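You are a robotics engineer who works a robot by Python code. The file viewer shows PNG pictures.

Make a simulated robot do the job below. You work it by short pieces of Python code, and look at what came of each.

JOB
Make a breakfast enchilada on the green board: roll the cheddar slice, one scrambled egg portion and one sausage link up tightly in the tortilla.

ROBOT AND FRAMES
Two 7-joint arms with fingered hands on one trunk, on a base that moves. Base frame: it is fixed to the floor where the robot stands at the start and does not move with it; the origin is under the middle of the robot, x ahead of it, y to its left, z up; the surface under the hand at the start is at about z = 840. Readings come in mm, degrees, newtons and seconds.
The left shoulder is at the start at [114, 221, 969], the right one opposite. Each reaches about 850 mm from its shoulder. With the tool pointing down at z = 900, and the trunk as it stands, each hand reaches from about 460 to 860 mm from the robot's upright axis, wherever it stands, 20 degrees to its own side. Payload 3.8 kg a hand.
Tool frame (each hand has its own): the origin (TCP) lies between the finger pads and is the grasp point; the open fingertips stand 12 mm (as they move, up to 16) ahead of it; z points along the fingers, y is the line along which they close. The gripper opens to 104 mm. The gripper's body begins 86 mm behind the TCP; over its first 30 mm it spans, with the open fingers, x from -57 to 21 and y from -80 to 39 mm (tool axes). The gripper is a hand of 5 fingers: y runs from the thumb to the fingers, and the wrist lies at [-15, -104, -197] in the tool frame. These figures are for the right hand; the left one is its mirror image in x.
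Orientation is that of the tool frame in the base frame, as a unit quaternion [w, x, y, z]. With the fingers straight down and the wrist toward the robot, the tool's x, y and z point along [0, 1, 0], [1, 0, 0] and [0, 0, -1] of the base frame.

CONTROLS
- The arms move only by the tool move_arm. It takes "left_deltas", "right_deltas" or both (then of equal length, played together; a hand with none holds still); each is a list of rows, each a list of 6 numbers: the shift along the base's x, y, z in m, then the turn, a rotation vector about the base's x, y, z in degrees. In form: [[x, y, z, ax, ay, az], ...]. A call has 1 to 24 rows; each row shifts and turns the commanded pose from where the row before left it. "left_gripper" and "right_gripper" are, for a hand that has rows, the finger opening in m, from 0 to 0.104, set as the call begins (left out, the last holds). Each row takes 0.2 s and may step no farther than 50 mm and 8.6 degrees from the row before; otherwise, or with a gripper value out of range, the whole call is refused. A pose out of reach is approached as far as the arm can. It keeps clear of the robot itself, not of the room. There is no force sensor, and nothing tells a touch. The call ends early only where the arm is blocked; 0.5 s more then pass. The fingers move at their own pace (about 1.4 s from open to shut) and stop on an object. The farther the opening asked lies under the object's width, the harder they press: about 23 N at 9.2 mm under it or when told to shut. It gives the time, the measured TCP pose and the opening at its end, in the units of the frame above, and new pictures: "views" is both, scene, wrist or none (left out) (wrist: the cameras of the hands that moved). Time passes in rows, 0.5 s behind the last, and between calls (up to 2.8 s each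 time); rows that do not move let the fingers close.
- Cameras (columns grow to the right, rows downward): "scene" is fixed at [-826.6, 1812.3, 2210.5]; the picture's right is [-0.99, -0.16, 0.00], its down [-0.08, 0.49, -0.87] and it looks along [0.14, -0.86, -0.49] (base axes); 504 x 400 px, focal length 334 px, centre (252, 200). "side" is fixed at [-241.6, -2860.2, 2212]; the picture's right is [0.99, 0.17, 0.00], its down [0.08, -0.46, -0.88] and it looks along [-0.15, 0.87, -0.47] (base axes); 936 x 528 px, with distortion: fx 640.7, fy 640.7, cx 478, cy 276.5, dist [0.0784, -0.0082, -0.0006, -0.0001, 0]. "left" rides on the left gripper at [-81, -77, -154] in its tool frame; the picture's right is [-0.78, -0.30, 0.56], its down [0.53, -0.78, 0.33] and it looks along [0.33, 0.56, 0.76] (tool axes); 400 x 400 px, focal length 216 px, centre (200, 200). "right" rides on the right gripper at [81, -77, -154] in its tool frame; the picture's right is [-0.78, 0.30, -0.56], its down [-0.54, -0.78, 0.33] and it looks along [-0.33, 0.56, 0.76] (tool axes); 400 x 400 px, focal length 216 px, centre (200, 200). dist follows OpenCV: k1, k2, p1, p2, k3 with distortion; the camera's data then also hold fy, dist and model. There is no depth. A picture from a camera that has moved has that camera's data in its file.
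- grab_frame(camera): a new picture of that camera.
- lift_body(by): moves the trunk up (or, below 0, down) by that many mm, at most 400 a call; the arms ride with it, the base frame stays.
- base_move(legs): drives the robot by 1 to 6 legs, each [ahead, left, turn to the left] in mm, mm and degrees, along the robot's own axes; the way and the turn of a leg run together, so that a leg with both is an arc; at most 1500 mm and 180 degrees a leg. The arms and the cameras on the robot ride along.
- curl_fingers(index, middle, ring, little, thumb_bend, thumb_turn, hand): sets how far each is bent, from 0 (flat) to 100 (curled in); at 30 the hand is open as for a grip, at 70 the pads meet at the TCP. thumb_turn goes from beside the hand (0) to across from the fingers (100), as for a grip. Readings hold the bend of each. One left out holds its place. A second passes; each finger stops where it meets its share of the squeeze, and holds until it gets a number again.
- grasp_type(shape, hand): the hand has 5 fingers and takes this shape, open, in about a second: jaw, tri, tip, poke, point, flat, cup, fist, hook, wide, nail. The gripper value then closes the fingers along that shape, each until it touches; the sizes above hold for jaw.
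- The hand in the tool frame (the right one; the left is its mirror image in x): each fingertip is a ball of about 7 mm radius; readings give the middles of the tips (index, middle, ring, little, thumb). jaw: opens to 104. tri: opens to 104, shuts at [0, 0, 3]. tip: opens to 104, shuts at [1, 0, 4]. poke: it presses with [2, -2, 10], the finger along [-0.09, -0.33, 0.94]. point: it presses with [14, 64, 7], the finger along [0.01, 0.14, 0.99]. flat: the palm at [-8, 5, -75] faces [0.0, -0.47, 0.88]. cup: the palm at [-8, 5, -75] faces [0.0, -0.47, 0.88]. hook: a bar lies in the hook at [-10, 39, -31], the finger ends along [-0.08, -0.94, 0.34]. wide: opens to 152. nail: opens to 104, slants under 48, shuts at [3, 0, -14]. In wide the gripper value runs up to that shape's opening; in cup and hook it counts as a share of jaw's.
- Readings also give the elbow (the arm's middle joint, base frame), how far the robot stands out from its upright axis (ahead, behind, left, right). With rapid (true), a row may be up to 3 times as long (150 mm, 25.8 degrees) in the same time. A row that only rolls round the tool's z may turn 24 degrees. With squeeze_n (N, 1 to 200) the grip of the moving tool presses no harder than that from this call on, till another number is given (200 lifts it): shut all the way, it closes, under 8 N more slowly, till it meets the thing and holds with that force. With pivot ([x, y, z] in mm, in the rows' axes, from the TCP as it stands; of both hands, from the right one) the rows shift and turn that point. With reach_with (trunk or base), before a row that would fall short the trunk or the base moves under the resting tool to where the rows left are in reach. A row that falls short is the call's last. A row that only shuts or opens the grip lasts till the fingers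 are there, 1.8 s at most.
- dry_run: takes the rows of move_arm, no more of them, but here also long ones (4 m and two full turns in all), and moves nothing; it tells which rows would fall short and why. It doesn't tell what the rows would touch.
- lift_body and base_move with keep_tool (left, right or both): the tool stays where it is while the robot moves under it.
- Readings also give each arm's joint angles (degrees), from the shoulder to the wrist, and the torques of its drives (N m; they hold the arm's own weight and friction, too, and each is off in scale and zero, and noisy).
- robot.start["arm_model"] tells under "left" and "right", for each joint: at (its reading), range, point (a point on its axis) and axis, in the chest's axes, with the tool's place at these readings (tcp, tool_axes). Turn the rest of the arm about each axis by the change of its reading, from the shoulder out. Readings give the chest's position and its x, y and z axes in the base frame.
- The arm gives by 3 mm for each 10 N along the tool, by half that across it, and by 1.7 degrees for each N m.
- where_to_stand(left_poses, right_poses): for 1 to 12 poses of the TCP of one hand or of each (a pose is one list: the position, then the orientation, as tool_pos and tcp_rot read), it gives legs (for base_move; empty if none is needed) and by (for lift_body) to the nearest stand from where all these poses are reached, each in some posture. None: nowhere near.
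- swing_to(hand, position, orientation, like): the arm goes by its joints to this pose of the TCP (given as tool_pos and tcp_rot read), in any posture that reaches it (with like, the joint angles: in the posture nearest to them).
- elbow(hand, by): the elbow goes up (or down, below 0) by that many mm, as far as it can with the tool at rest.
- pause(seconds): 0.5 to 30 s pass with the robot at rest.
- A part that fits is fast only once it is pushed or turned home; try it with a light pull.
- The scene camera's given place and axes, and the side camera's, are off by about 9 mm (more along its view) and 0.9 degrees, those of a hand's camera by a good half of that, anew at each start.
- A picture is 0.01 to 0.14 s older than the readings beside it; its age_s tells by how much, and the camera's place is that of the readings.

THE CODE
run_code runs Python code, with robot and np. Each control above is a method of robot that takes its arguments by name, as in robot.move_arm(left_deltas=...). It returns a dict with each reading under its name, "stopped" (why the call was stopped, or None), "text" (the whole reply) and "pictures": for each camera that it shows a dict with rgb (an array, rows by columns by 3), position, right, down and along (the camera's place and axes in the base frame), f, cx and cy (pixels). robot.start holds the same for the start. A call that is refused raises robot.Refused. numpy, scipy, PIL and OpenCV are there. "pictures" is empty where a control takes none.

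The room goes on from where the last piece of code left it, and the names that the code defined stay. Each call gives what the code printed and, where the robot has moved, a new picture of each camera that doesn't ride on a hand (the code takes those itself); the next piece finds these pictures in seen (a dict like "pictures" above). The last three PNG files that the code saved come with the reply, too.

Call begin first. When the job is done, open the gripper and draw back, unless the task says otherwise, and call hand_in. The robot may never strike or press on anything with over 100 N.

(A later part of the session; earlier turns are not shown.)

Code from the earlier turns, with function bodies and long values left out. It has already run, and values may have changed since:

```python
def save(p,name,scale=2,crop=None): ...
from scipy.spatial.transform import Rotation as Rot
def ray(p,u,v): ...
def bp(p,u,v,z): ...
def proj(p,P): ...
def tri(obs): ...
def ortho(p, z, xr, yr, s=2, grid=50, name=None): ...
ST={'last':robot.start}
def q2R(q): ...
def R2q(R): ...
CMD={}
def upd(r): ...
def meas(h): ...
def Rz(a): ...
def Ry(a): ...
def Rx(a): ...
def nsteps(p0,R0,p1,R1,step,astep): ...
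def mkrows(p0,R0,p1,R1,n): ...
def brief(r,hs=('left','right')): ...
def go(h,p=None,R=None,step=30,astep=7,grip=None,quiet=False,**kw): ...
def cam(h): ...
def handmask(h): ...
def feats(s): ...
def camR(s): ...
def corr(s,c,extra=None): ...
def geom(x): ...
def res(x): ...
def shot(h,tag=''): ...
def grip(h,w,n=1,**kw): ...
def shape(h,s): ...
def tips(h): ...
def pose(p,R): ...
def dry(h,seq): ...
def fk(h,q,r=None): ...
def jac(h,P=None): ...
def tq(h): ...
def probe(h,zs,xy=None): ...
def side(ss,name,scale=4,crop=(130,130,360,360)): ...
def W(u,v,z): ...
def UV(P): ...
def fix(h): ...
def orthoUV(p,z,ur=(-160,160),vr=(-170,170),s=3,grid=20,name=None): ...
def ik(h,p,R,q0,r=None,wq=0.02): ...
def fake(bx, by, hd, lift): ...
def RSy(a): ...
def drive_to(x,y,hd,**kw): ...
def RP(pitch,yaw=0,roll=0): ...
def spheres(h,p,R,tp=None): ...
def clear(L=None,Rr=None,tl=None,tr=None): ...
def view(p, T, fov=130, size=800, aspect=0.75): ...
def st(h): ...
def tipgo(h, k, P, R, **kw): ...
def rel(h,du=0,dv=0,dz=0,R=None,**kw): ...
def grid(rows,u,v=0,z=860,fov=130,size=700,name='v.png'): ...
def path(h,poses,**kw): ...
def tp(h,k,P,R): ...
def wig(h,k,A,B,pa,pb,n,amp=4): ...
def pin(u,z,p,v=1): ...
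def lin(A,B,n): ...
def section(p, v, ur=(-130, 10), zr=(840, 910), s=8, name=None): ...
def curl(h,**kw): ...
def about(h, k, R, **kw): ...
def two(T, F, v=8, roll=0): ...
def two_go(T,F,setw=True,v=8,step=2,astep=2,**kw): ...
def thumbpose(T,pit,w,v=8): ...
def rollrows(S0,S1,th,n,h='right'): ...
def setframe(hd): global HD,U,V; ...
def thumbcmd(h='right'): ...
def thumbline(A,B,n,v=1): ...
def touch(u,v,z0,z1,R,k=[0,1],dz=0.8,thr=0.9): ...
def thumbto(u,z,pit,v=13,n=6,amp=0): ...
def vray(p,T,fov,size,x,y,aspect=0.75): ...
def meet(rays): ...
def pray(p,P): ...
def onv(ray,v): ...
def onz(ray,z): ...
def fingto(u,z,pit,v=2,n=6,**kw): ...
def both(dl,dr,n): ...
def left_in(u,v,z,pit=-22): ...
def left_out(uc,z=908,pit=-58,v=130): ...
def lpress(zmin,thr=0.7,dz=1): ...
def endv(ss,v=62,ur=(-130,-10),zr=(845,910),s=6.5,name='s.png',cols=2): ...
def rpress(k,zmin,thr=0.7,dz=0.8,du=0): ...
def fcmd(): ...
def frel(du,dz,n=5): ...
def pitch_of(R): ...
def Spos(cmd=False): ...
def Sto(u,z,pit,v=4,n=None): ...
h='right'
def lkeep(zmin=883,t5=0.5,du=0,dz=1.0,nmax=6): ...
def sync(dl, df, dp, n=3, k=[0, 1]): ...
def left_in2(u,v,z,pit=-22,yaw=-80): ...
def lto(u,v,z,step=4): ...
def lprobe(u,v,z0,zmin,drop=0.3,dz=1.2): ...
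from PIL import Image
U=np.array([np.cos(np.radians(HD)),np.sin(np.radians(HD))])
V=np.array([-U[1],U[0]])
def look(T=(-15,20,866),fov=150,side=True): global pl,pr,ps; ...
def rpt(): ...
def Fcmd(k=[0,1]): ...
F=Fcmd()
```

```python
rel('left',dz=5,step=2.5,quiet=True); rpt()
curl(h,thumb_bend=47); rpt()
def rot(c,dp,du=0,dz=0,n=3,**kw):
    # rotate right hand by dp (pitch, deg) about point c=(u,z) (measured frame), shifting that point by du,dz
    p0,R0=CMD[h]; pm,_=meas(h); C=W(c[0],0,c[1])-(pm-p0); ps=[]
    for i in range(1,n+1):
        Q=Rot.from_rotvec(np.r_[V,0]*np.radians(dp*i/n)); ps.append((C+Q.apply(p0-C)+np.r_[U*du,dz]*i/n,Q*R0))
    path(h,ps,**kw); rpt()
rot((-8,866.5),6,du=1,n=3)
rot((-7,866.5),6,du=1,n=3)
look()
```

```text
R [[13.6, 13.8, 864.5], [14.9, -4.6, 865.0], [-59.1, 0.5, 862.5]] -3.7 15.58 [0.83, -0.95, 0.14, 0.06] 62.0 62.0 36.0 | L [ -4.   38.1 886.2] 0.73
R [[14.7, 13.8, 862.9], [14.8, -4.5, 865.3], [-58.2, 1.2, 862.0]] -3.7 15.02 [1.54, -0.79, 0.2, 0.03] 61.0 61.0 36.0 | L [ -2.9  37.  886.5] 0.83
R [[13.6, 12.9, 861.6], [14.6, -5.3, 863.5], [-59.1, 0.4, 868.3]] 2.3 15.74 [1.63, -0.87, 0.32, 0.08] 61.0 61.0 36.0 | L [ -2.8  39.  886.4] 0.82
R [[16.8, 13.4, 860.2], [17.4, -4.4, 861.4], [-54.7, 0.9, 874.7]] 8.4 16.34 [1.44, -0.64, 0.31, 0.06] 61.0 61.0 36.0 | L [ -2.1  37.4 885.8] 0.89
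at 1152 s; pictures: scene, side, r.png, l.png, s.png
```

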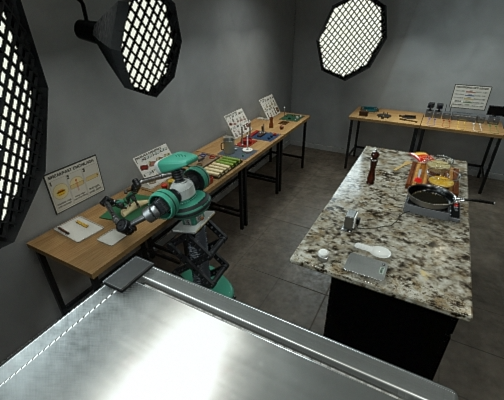

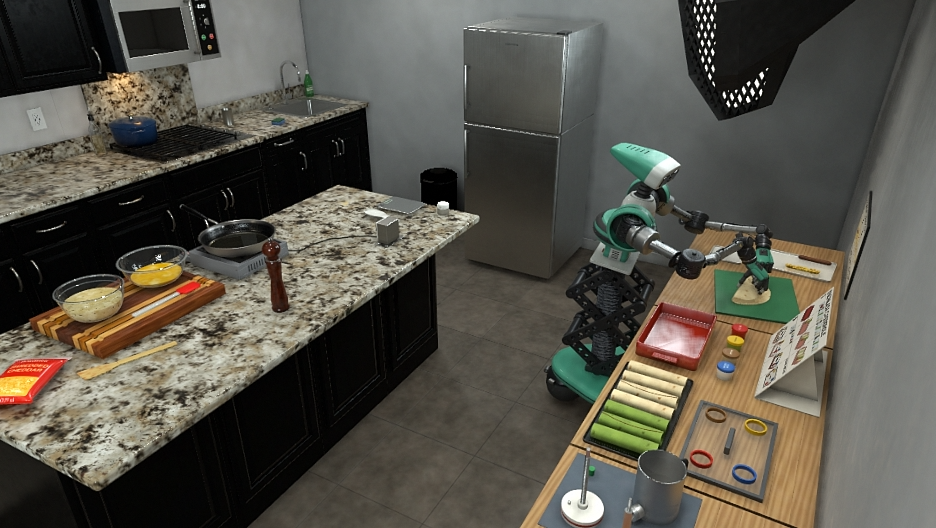

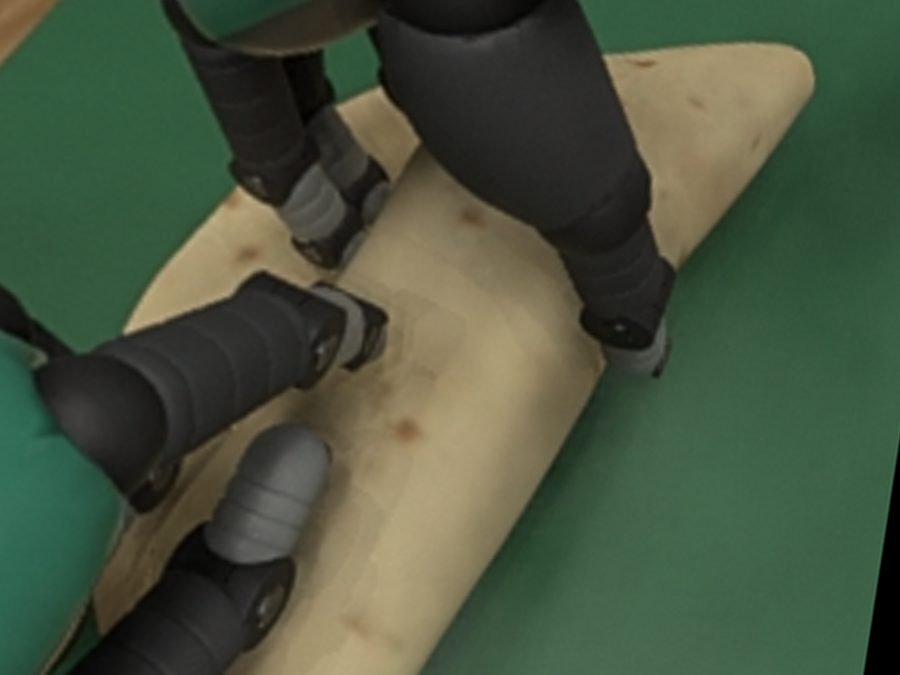

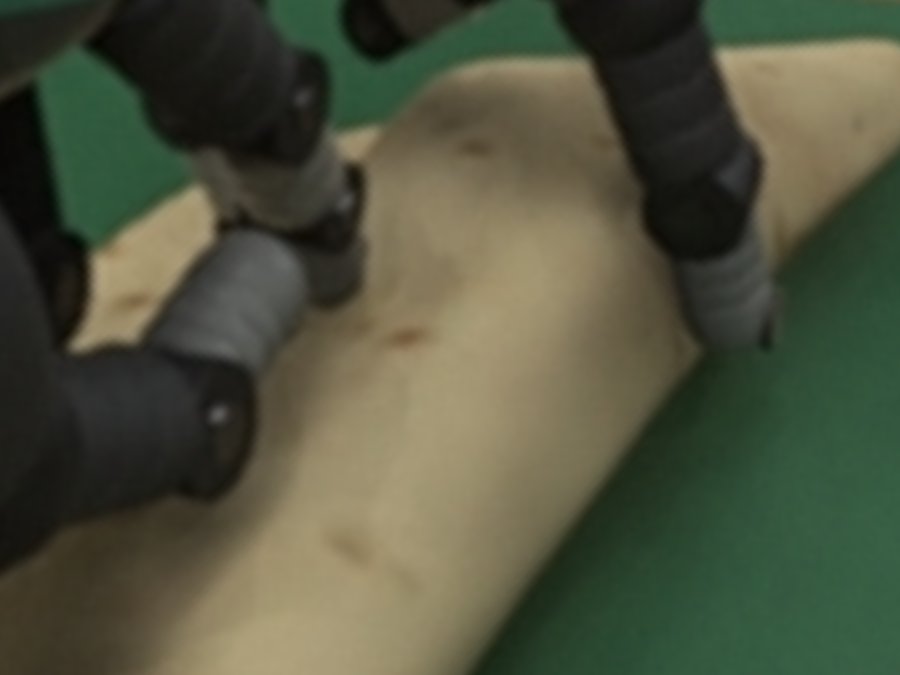

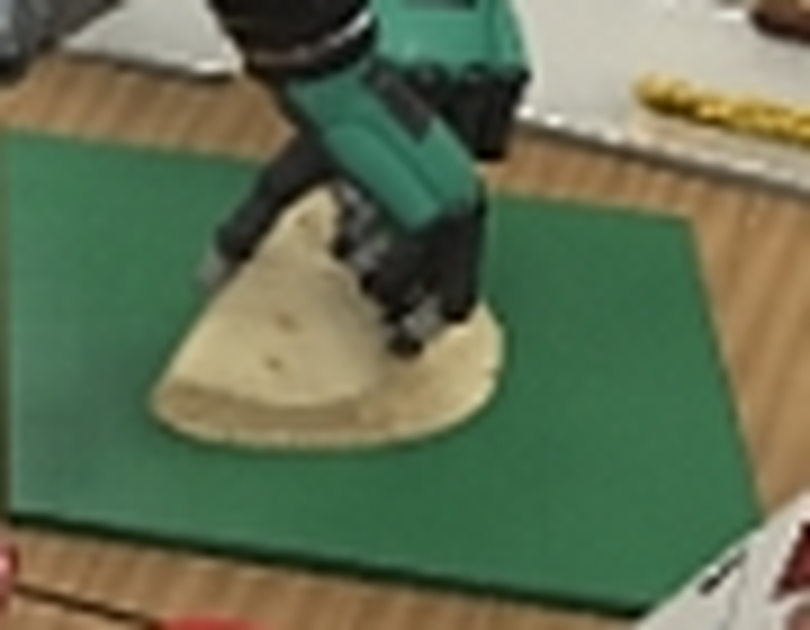

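```python
import io,contextlib
def dry1(hh,p,R):
    p0,R0=CMD[hh]; rows=mkrows(p0,R0,np.array(p,float),R,4)
    r=robot.dry_run(**{hh+'_deltas':rows}); return r['text'].replace('\n',' ')[:230]
for uF in (-15,15):
    for pit,yaw in ((46,-1),(55,-1),(46,7),(55,7)):
        print(uF,pit,yaw,dry1(h,*tp(h,[0,1],W(uF,4,863),RP(pit,yaw))))
Rl=CMD['left'][1]
for u_,v_ in ((62,5),(40,5),(40,15)):
    x=tp('left',0,W(u_,v_,862),Rl); print(u_,v_,clear(L=x),dry1('left',*x))
```

```text
-15 46 -1 every row is in reach right fingertips at the last pose, as now bent (base frame): [[494.0, -259.0, 864.0], [489.0, -277.0, 863.0], [516.0, -301.0, 929.0], [514.0, -313.0, 933.0], [444.0, -256.0, 918.0]]
-15 55 -1 every row is in reach right fingertips at the last pose, as now bent (base frame): [[494.0, -260.0, 864.0], [488.0, -277.0, 863.0], [525.0, -305.0, 923.0], [524.0, -317.0, 926.0], [452.0, -259.0, 925.0]]
-15 46 7 every row is in reach right fingertips at the last pose, as now bent (base frame): [[492.0, -259.0, 864.0], [490.0, -277.0, 863.0], [520.0, -297.0, 929.0], [520.0, -310.0, 933.0], [442.0, -263.0, 918.0]]
-15 55 7 every row is in reach right fingertips at the last pose, as now bent (base frame): [[492.0, -259.0, 864.0], [490.0, -277.0, 863.0], [530.0, -299.0, 923.0], [531.0, -312.0, 926.0], [451.0, -265.0, 925.0]]
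15 46 -1 every row is in reach right fingertips at the last pose, as now bent (base frame): [[522.0, -269.0, 864.0], [517.0, -286.0, 863.0], [544.0, -311.0, 929.0], [543.0, -323.0, 933.0], [472.0, -266.0, 918.0]]
15 55 -1 right hand would fall short: row 4 (row 4: the arm is stretched; short by 4.0 mm and 5.0 degrees; the last pose is in reach with the trunk moved by -50.0 mm; with reach_with the robot looks for a place from which the rows are in r
15 46 7 every row is in reach right fingertips at the last pose, as now bent (base frame): [[521.0, -268.0, 864.0], [518.0, -286.0, 863.0], [549.0, -307.0, 929.0], [549.0, -319.0, 933.0], [471.0, -272.0, 918.0]]
15 55 7 right hand would fall short: row 4 (row 4: the arm is stretched; short by 3.0 mm and 7.0 degrees; the last pose is in reach with the trunk moved by -100.0 mm; with reach_with the robot looks for a place from which the rows are in 
62 5 (-2, 4, 4, 852, 849) every row is in reach left fingertips at the last pose, as now bent (base frame): [[564.0, -288.0, 862.0], [595.0, -211.0, 901.0], [611.0, -208.0, 907.0], [623.0, -209.0, 910.0], [564.0, -251.0, 881.0]]
40 5 (-20, 4, 4, 852, 849) every row is in reach left fingertips at the last pose, as now bent (base frame): [[543.0, -281.0, 862.0], [575.0, -204.0, 901.0], [590.0, -201.0, 907.0], [602.0, -202.0, 910.0], [543.0, -245.0, 881.0]]
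40 15 (-10, 4, 4, 852, 849) every row is in reach left fingertips at the last pose, as now bent (base frame): [[546.0, -272.0, 862.0], [578.0, -195.0, 901.0], [593.0, -192.0, 907.0], [605.0, -193.0, 910.0], [546.0, -235.0, 881.0]]
at 1152 s; pictures: scene, side
```

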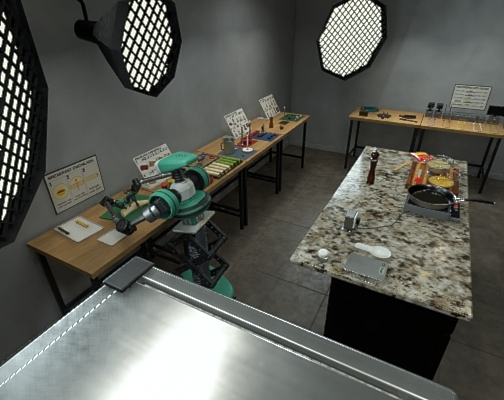

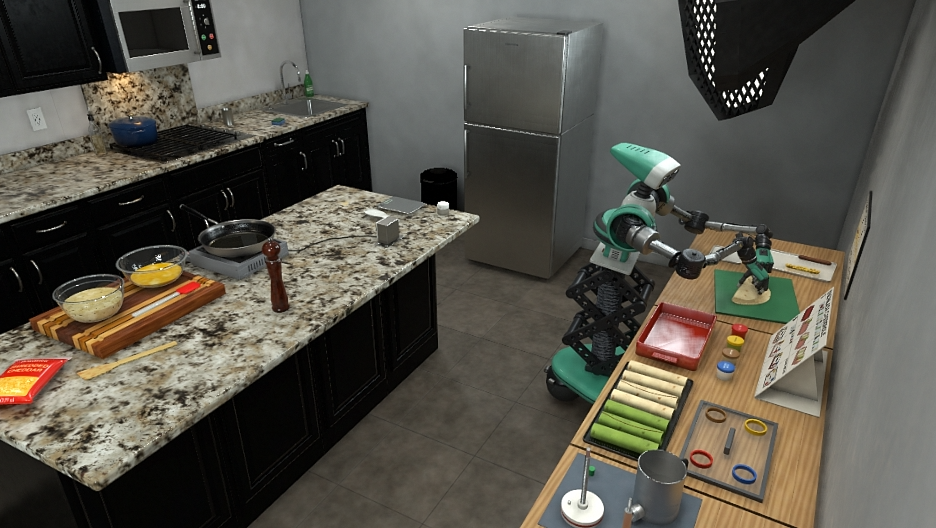

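```python
rel('left',dv=14,dz=18,step=6,quiet=True); print(clear())
rel(h,dz=1.8,step=1,quiet=True); rpt()
print(clear(Rr=(CMD[h][0]-np.r_[U*15,0],CMD[h][1])),clear(Rr=(CMD[h][0]-np.r_[U*30,0],CMD[h][1])))
rel(h,du=-30,step=3,quiet=True); rpt()
lto(35,52,900,step=8); print(clear())
pr=shot('right'); pl=shot('left')
a=orthoUV(pr,853,ur=(-120,80),vr=(-150,160),s=3,name='a.png')
b=orthoUV(pl,853,ur=(-120,80),vr=(-150,160),s=3,name='b.png')
ps=robot.grab_frame(camera='side')['pictures']['side']
Image.fromarray(ps['rgb'][255:325,715:805]).resize((810,630),Image.LANCZOS).save('s.png')
print(UV(pr['position']),UV(pl['position']))
```

```text
(24, 1, 36, 895, 849)
R [[16.1, 12.5, 861.6], [16.7, -5.3, 862.9], [-55.8, 1.8, 876.3]] 8.4 16.78 [1.51, -0.56, 0.13, 0.02] 60.0 61.0 36.0 | L [ -1.5  51.4 903.8] 0.82
(21, 4, 40, 895, 851) (17, 0, 4, 895, 851)
R [[-12.3, 11.8, 861.7], [-13.3, -5.8, 863.2], [-85.0, 0.9, 876.2]] 8.4 15.48 [1.66, -0.57, 0.09, 0.01] 60.0 61.0 36.0 | L [ -1.5  51.4 903.8] 0.82
(22, 0, 4, 891, 851)
[ -90.87226895   89.35725813 1034.50616703] [ -69.04490789  203.28773552 1014.88577196]
at 1159 s; pictures: scene, side, a.png, b.png, s.png
```

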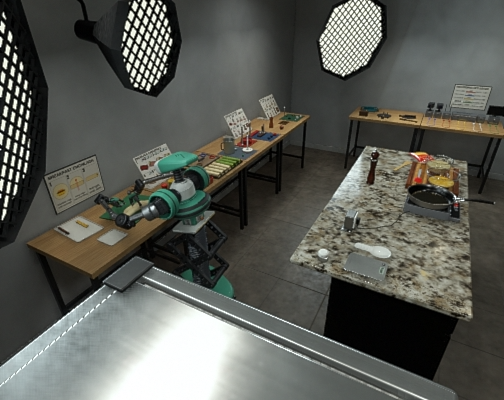

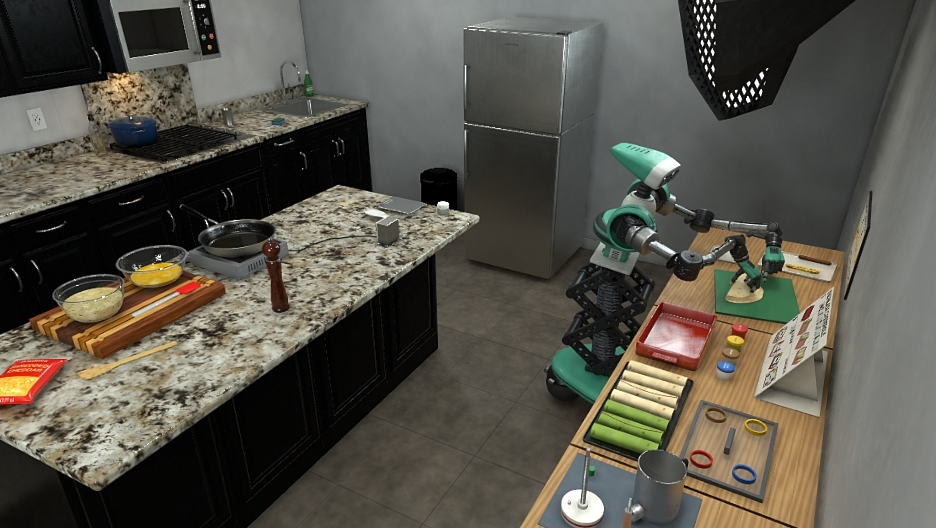

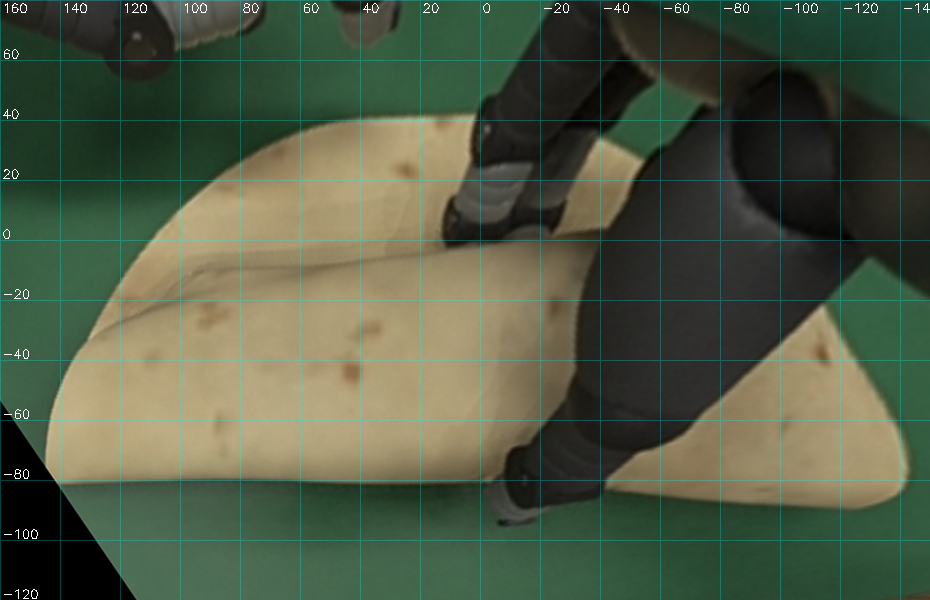

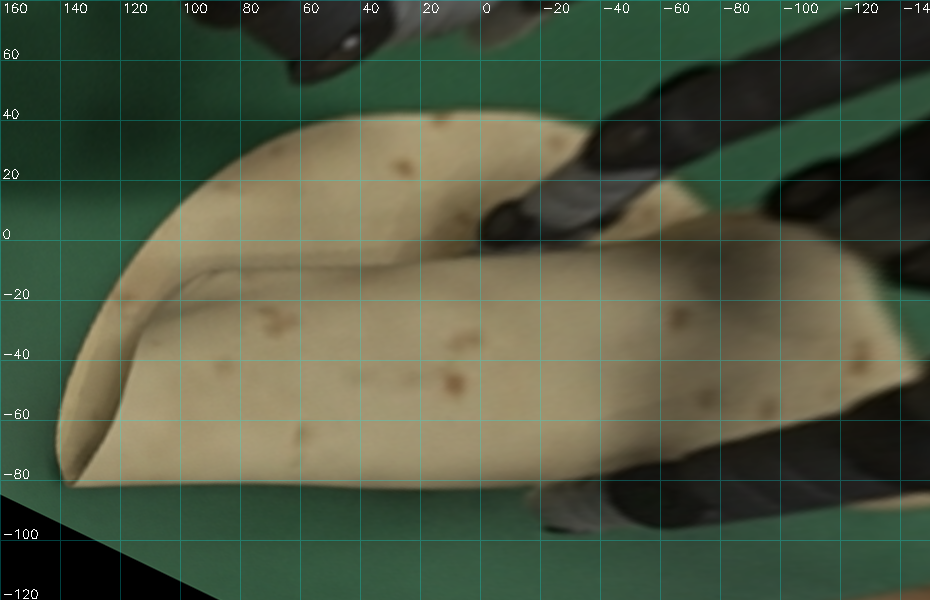

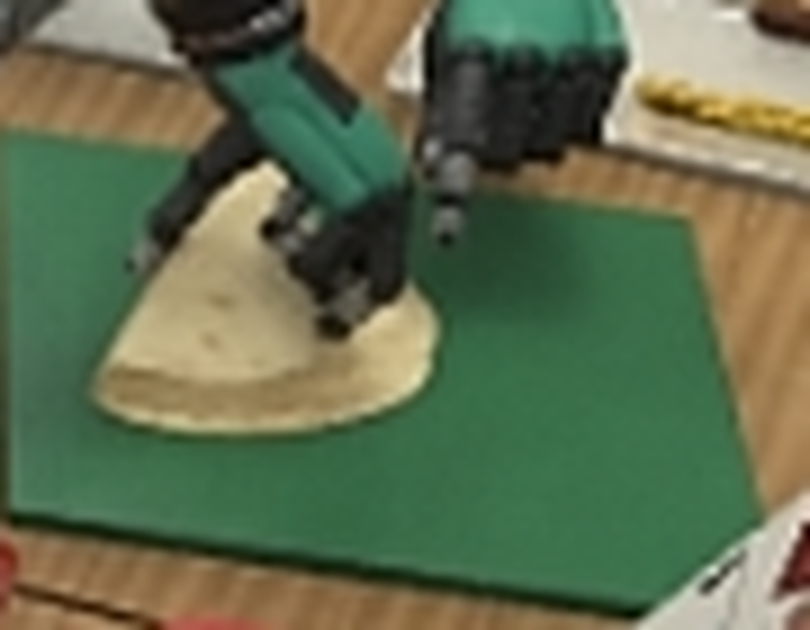

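```python
Rl=CMD['left'][1]
for P in ((37,35,885),(37,20,872),(36,12,864),(35,10,860)):
    print(P,clear(L=tp('left',0,W(*P),Rl)))
lto(37,35,880,step=6); lto(36,14,867,step=5); lto(35.5,11,865,step=3)
lkeep(zmin=858,t5=0.15,dz=1.2,nmax=10)
rpt(); print(clear())
look(T=(-20,10,862))
```

```text
(37, 35, 885) (15, 1, 4, 875, 851)
(37, 20, 872) (8, 2, 4, 862, 851)
(36, 12, 864) (3, 4, 4, 854, 851)
(35, 10, 860) (2, 4, 4, 850, 851)
[([36.5, 8.6, 866.2], 16.63, 0.76), ([35.3, 10.0, 865.0], 16.2, 0.89), ([36.2, 10.8, 864.0], 15.87, 0.8), ([36.9, 11.3, 861.8], 16.7, 0.88), ([35.3, 9.6, 860.5], 16.01, 0.84), ([36.4, 10.8, 859.1], 15.97, 0.64), ([36.8, 10.9, 858.8], 14.77, 0.54), ([35.5, 9.1, 858.6], 14.09, 0.33), ([34.7, 11.9, 861.2], 13.28, 0.24), ([37.2, 12.0, 860.4], 13.34, -0.14)]
R [[-12.3, 11.3, 861.3], [-13.2, -6.4, 862.8], [-84.9, 0.4, 875.8]] 8.4 15.65 [1.65, -0.58, 0.09, 0.0] 60.0 61.0 36.0 | L [ 37.2  12.  860.4] -0.14
(3, 4, 4, 847, 851)
at 1169 s; pictures: scene, side, r.png, l.png, s.png
```

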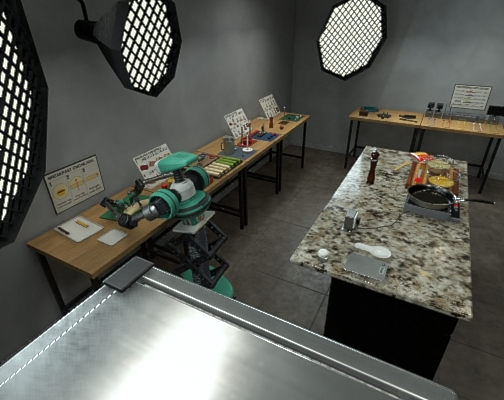

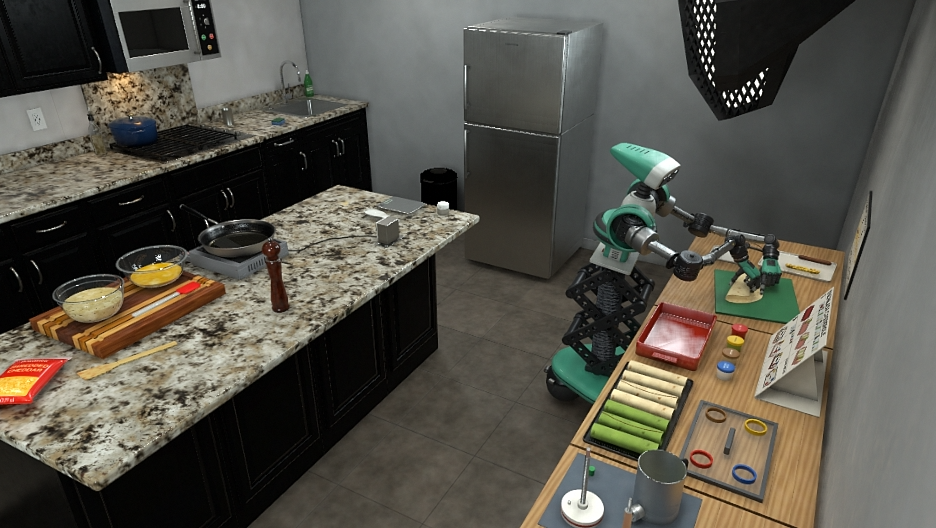

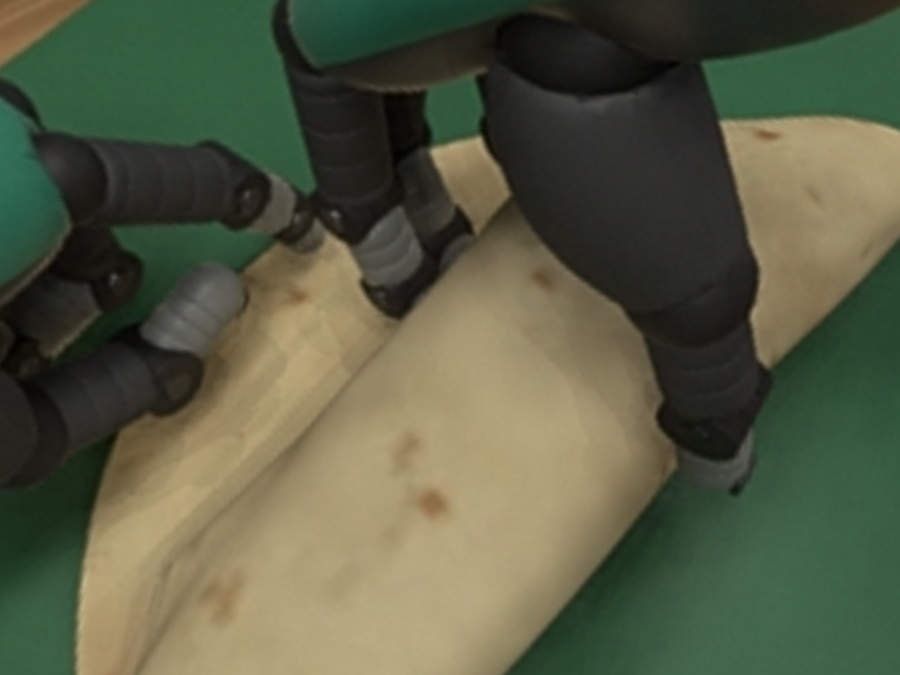

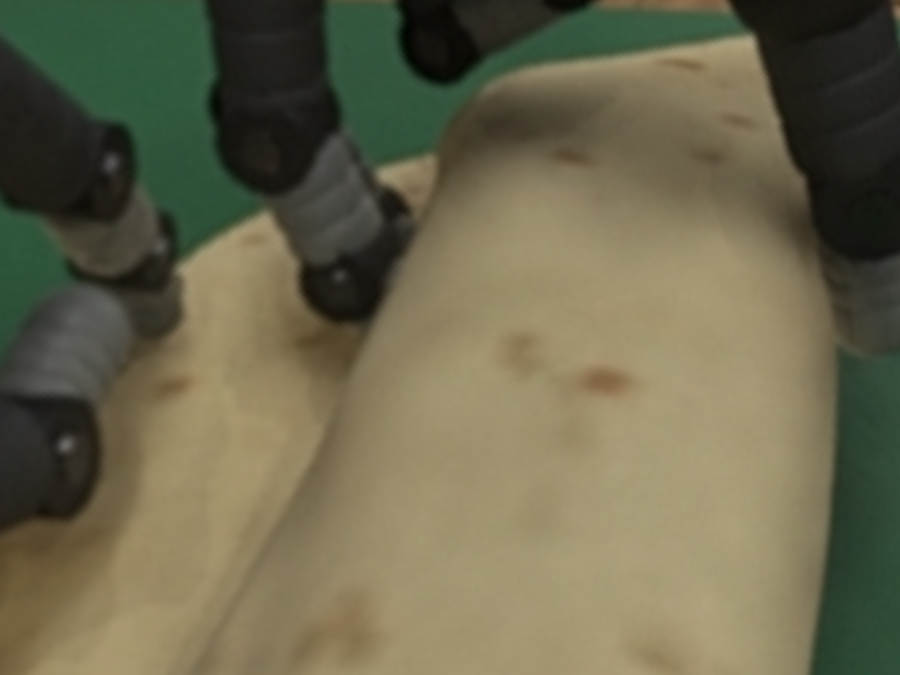

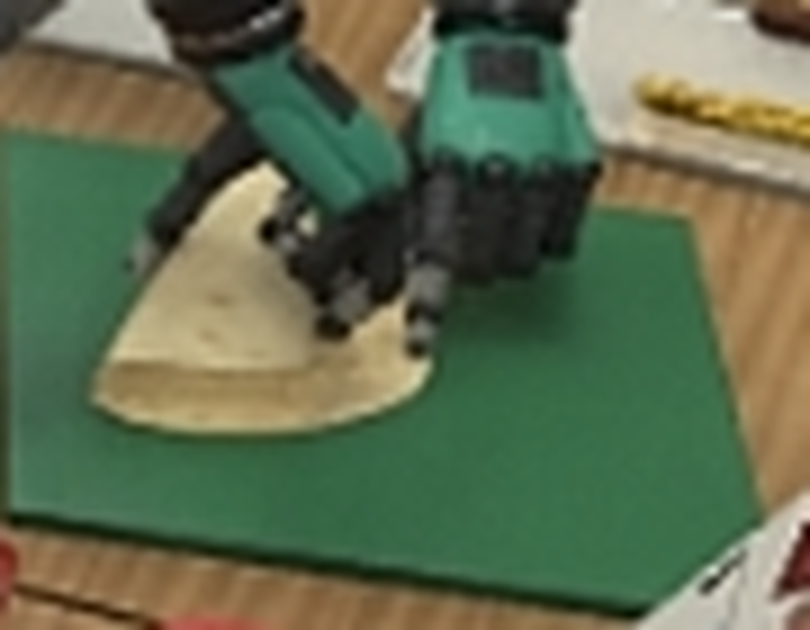

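```python
rel(h,dz=1.2,step=2,quiet=True); rpt()
t0=ST['last']['right_joint torques'][4]
for i in range(5):
    rel(h,du=-2,step=2,quiet=True); rpt()
    if ST['last']['right_joint torques'][4]-t0>0.45: break
look(T=(-20,10,862))
```

```text
R [[-13.1, 13.8, 862.2], [-14.0, -3.9, 863.7], [-85.7, 2.8, 876.7]] 8.4 15.23 [1.98, -0.63, 0.12, 0.07] 60.0 61.0 36.0 | L [ 35.6   9.6 860.8] -0.34
R [[-16.6, 9.8, 863.1], [-17.0, -7.0, 863.5], [-88.7, -0.3, 876.5]] 8.4 16.09 [1.76, -0.54, 0.06, 0.02] 60.0 61.0 36.0 | L [ 36.    8.3 860.6] -0.37
R [[-18.4, 11.2, 863.7], [-18.9, -5.6, 864.0], [-90.6, 1.2, 876.8]] 8.1 15.01 [1.49, -0.56, 0.03, 0.05] 60.0 61.0 36.0 | L [ 36.2   9.7 860.1] -0.33
R [[-18.9, 12.1, 861.9], [-19.3, -4.7, 862.3], [-91.0, 2.2, 875.3]] 8.3 15.29 [1.5, -0.41, 0.12, 0.0] 60.0 60.0 36.0 | L [ 35.7  10.2 860.1] -0.45
R [[-21.0, 10.7, 861.5], [-21.5, -6.1, 861.9], [-93.1, 0.8, 874.8]] 8.3 15.06 [1.79, -0.36, 0.05, 0.0] 60.0 60.0 36.0 | L [ 35.6   8.7 861.5] -0.29
R [[-23.0, 12.2, 863.2], [-24.6, -4.7, 863.6], [-96.3, 2.0, 876.5]] 8.3 15.23 [1.85, -0.28, 0.05, -0.03] 60.0 60.0 36.0 | L [ 35.5  10.1 860.3] -0.51
at 1174 s; pictures: scene, side, r.png, l.png, s.png
```

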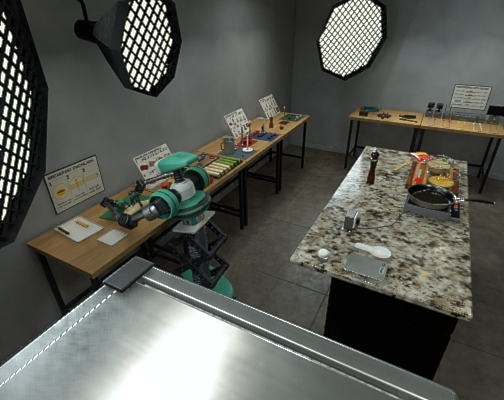

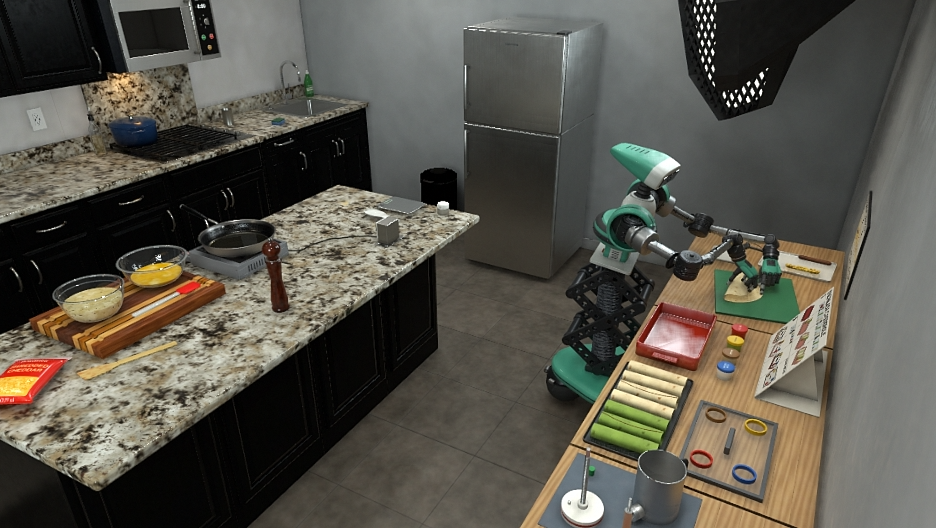

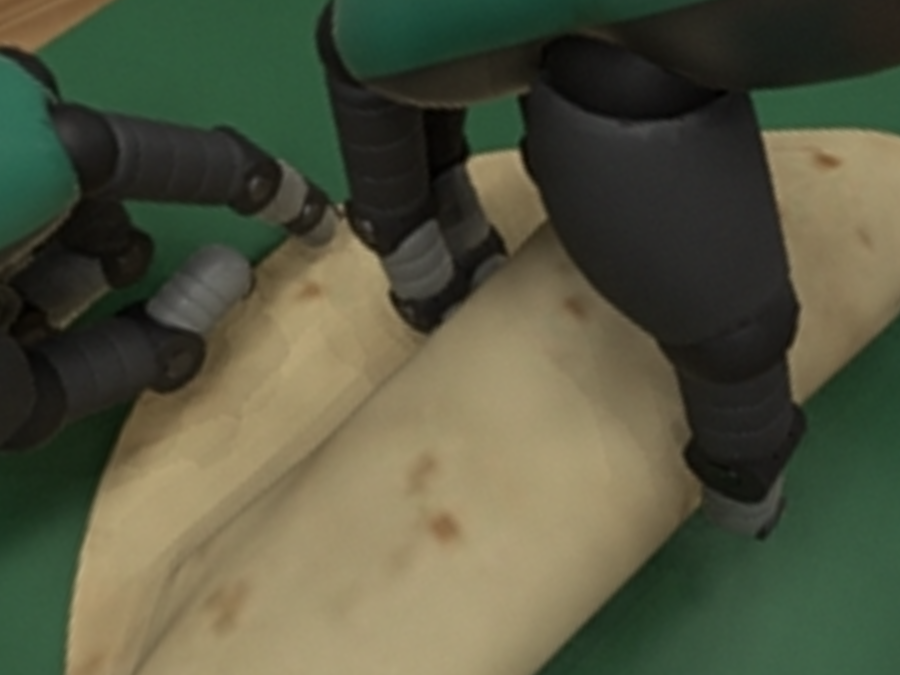

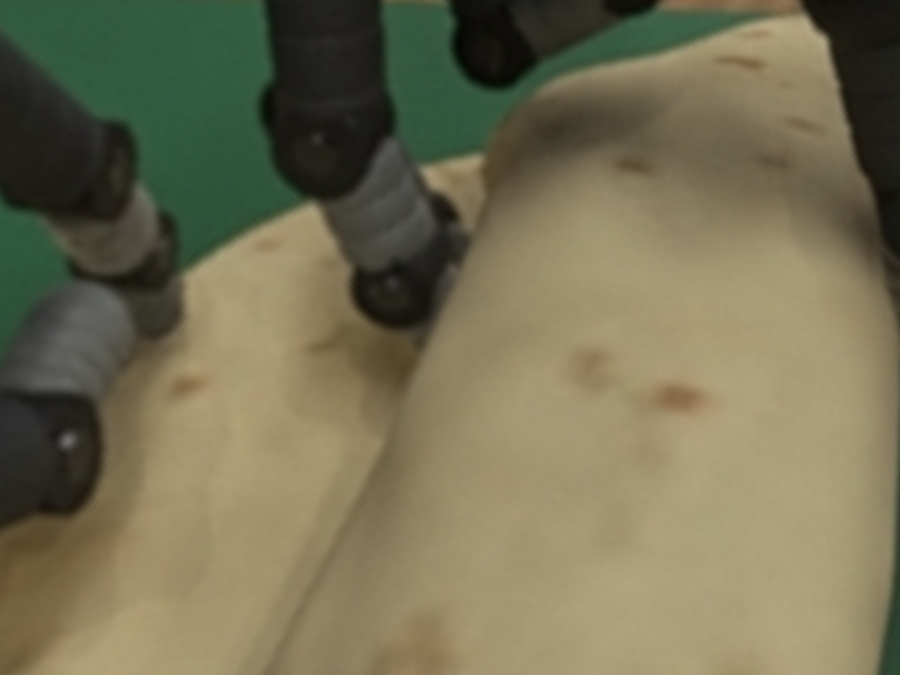

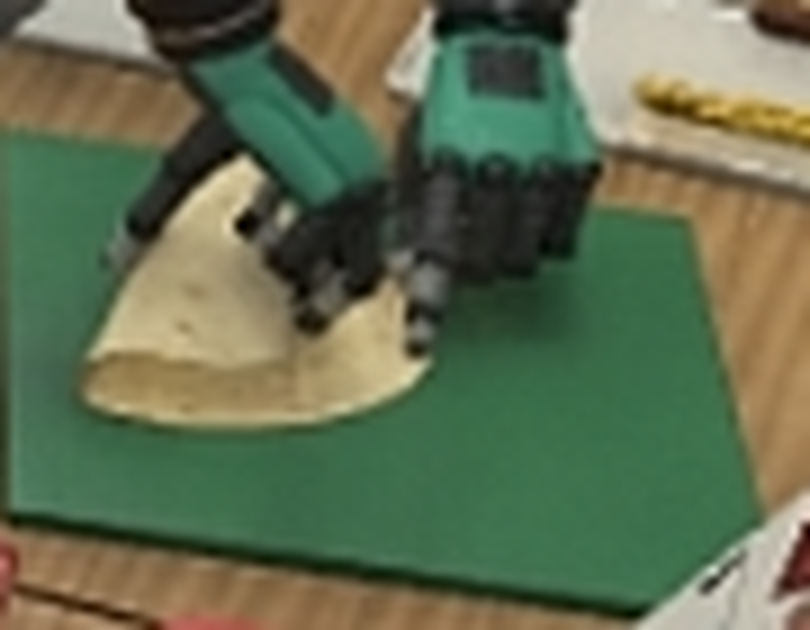

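```python
for i in range(3):
    rel(h,du=-2,step=2,quiet=True); rpt()
    if ST['last']['right_joint torques'][4]-t0>0.55: break
look(T=(-30,10,862))
a=orthoUV(pl,853,ur=(-120,80),vr=(-150,160),s=3,name='r.png')
```

```text
R [[-24.6, 9.3, 862.1], [-26.2, -7.5, 862.5], [-97.9, -0.8, 875.4]] 8.3 14.35 [1.58, -0.32, 0.15, -0.03] 60.0 60.0 36.0 | L [ 35.4   9.7 859.9] -0.47
R [[-27.7, 11.6, 863.3], [-29.4, -5.3, 863.7], [-101.0, 1.4, 876.6]] 8.3 14.64 [2.15, -0.26, 0.03, -0.01] 60.0 60.0 36.0 | L [ 35.4   9.7 859.9] -0.48
R [[-28.4, 10.7, 862.9], [-30.1, -6.2, 863.3], [-101.7, 0.7, 876.3]] 8.3 14.63 [2.36, -0.12, 0.14, -0.08] 59.0 60.0 36.0 | L [ 35.4   9.7 859.9] -0.47
at 1177 s; pictures: scene, side, l.png, s.png, r.png
```

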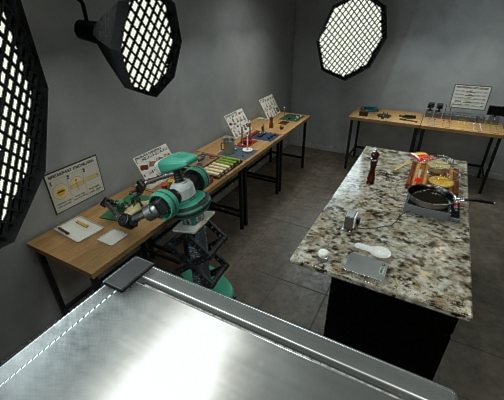

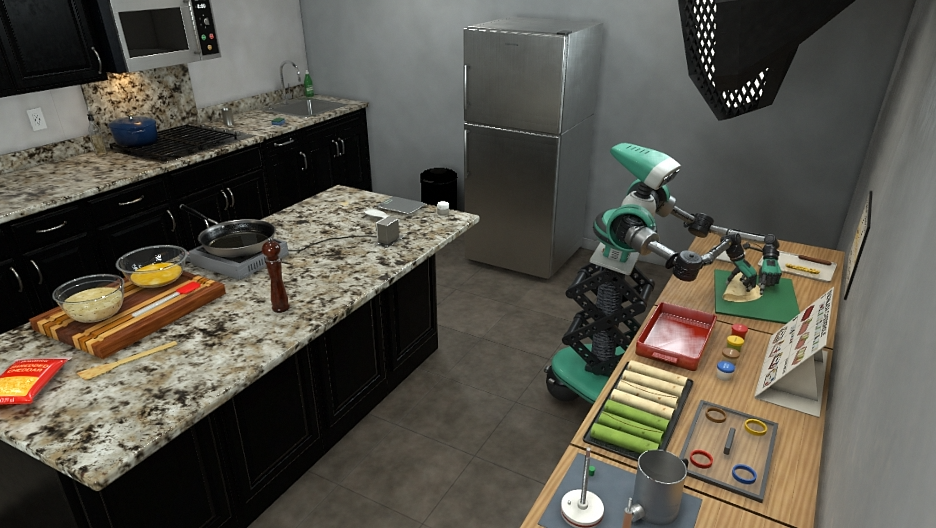

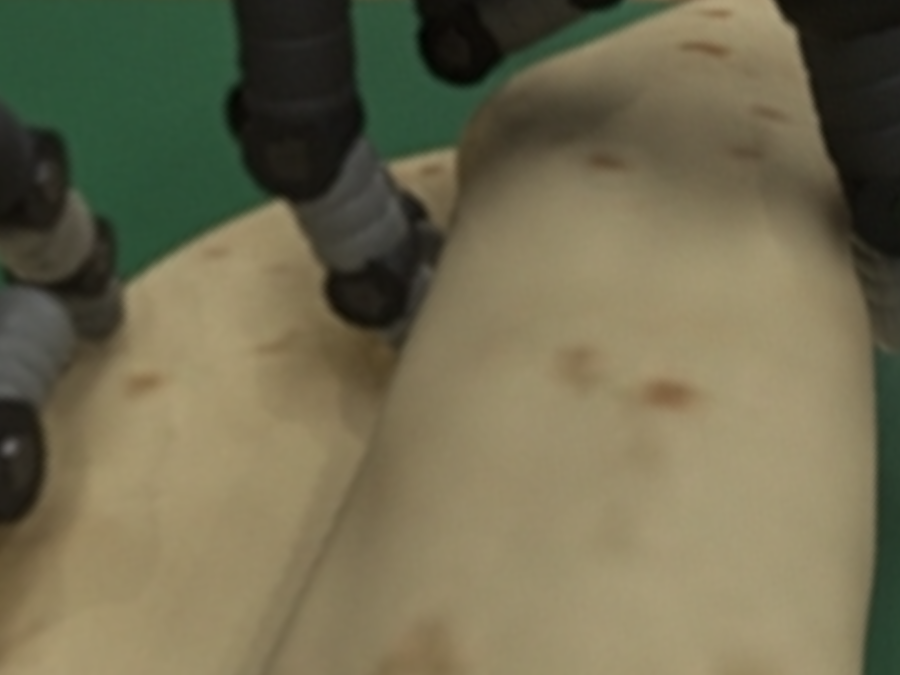

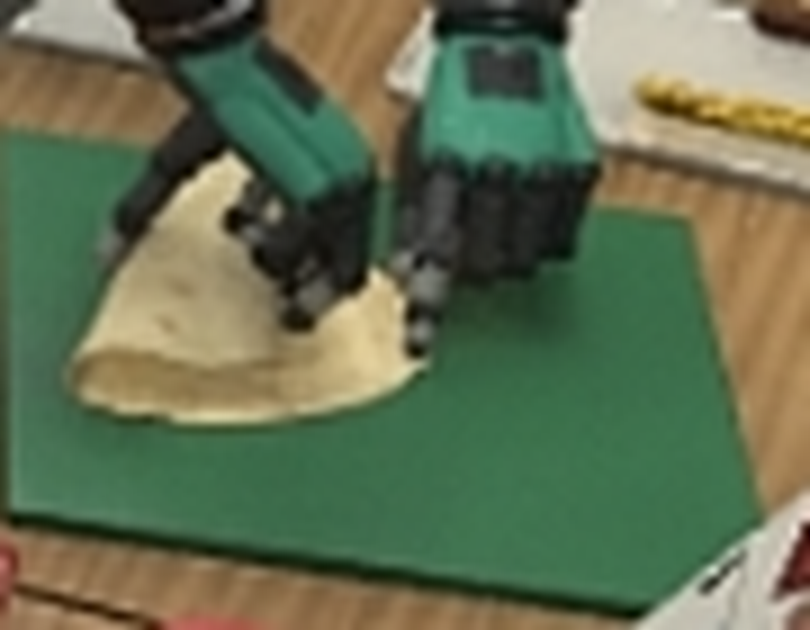

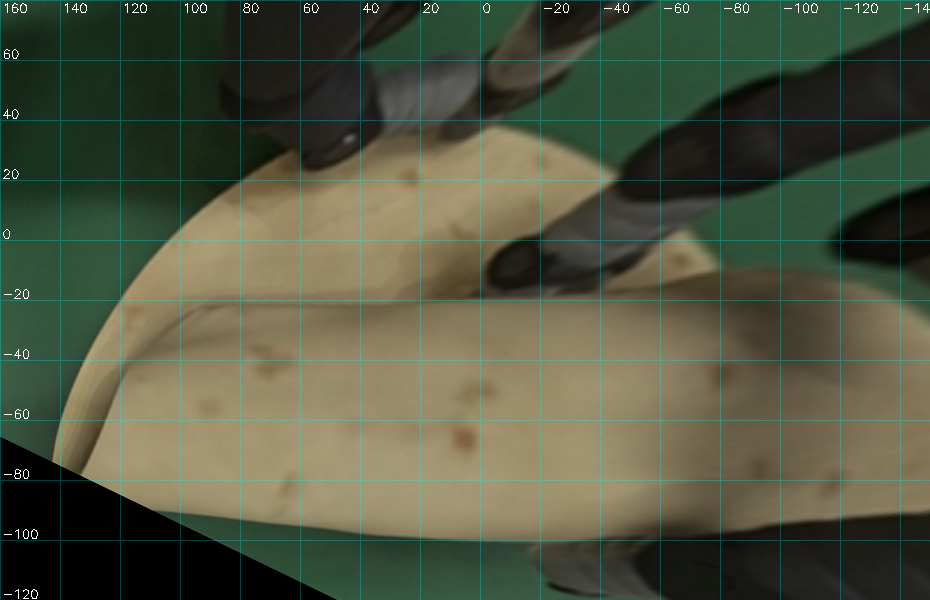

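```python
for i in range(4):
    F=UV(tips(h))[[0,1]].mean(0)
    rot((F[0],F[2]),4,du=1.7,dz=-0.3,n=2)
print(clear())
look(T=(-40,10,866))
```

```text
R [[-27.3, 10.3, 863.6], [-28.9, -6.6, 864.0], [-99.5, 0.4, 882.0]] 12.3 15.66 [1.68, -0.09, -0.03, -0.06] 59.0 60.0 36.0 | L [ 36.    9.2 860. ] -0.38
R [[-26.0, 11.1, 863.4], [-27.6, -5.8, 863.8], [-95.5, 1.2, 887.0]] 16.5 16.03 [2.26, -0.16, 0.03, 0.04] 59.0 60.0 36.0 | L [ 34.8   9.1 860.8] -0.55
R [[-23.3, 11.4, 862.0], [-24.7, -5.5, 862.6], [-91.9, 1.1, 890.5]] 20.5 16.36 [1.87, 0.05, 0.02, -0.03] 59.0 60.0 36.0 | L [ 35.1   9.1 860. ] -0.42
R [[-22.7, 11.4, 861.6], [-24.2, -5.5, 862.3], [-89.3, 1.2, 894.5]] 24.3 16.08 [2.18, 0.12, -0.04, -0.06] 59.0 60.0 36.0 | L [ 35.3   9.2 860.1] -0.43
(1, 4, 4, 845, 852)
at 1181 s; pictures: scene, side, r.png, l.png, s.png
```

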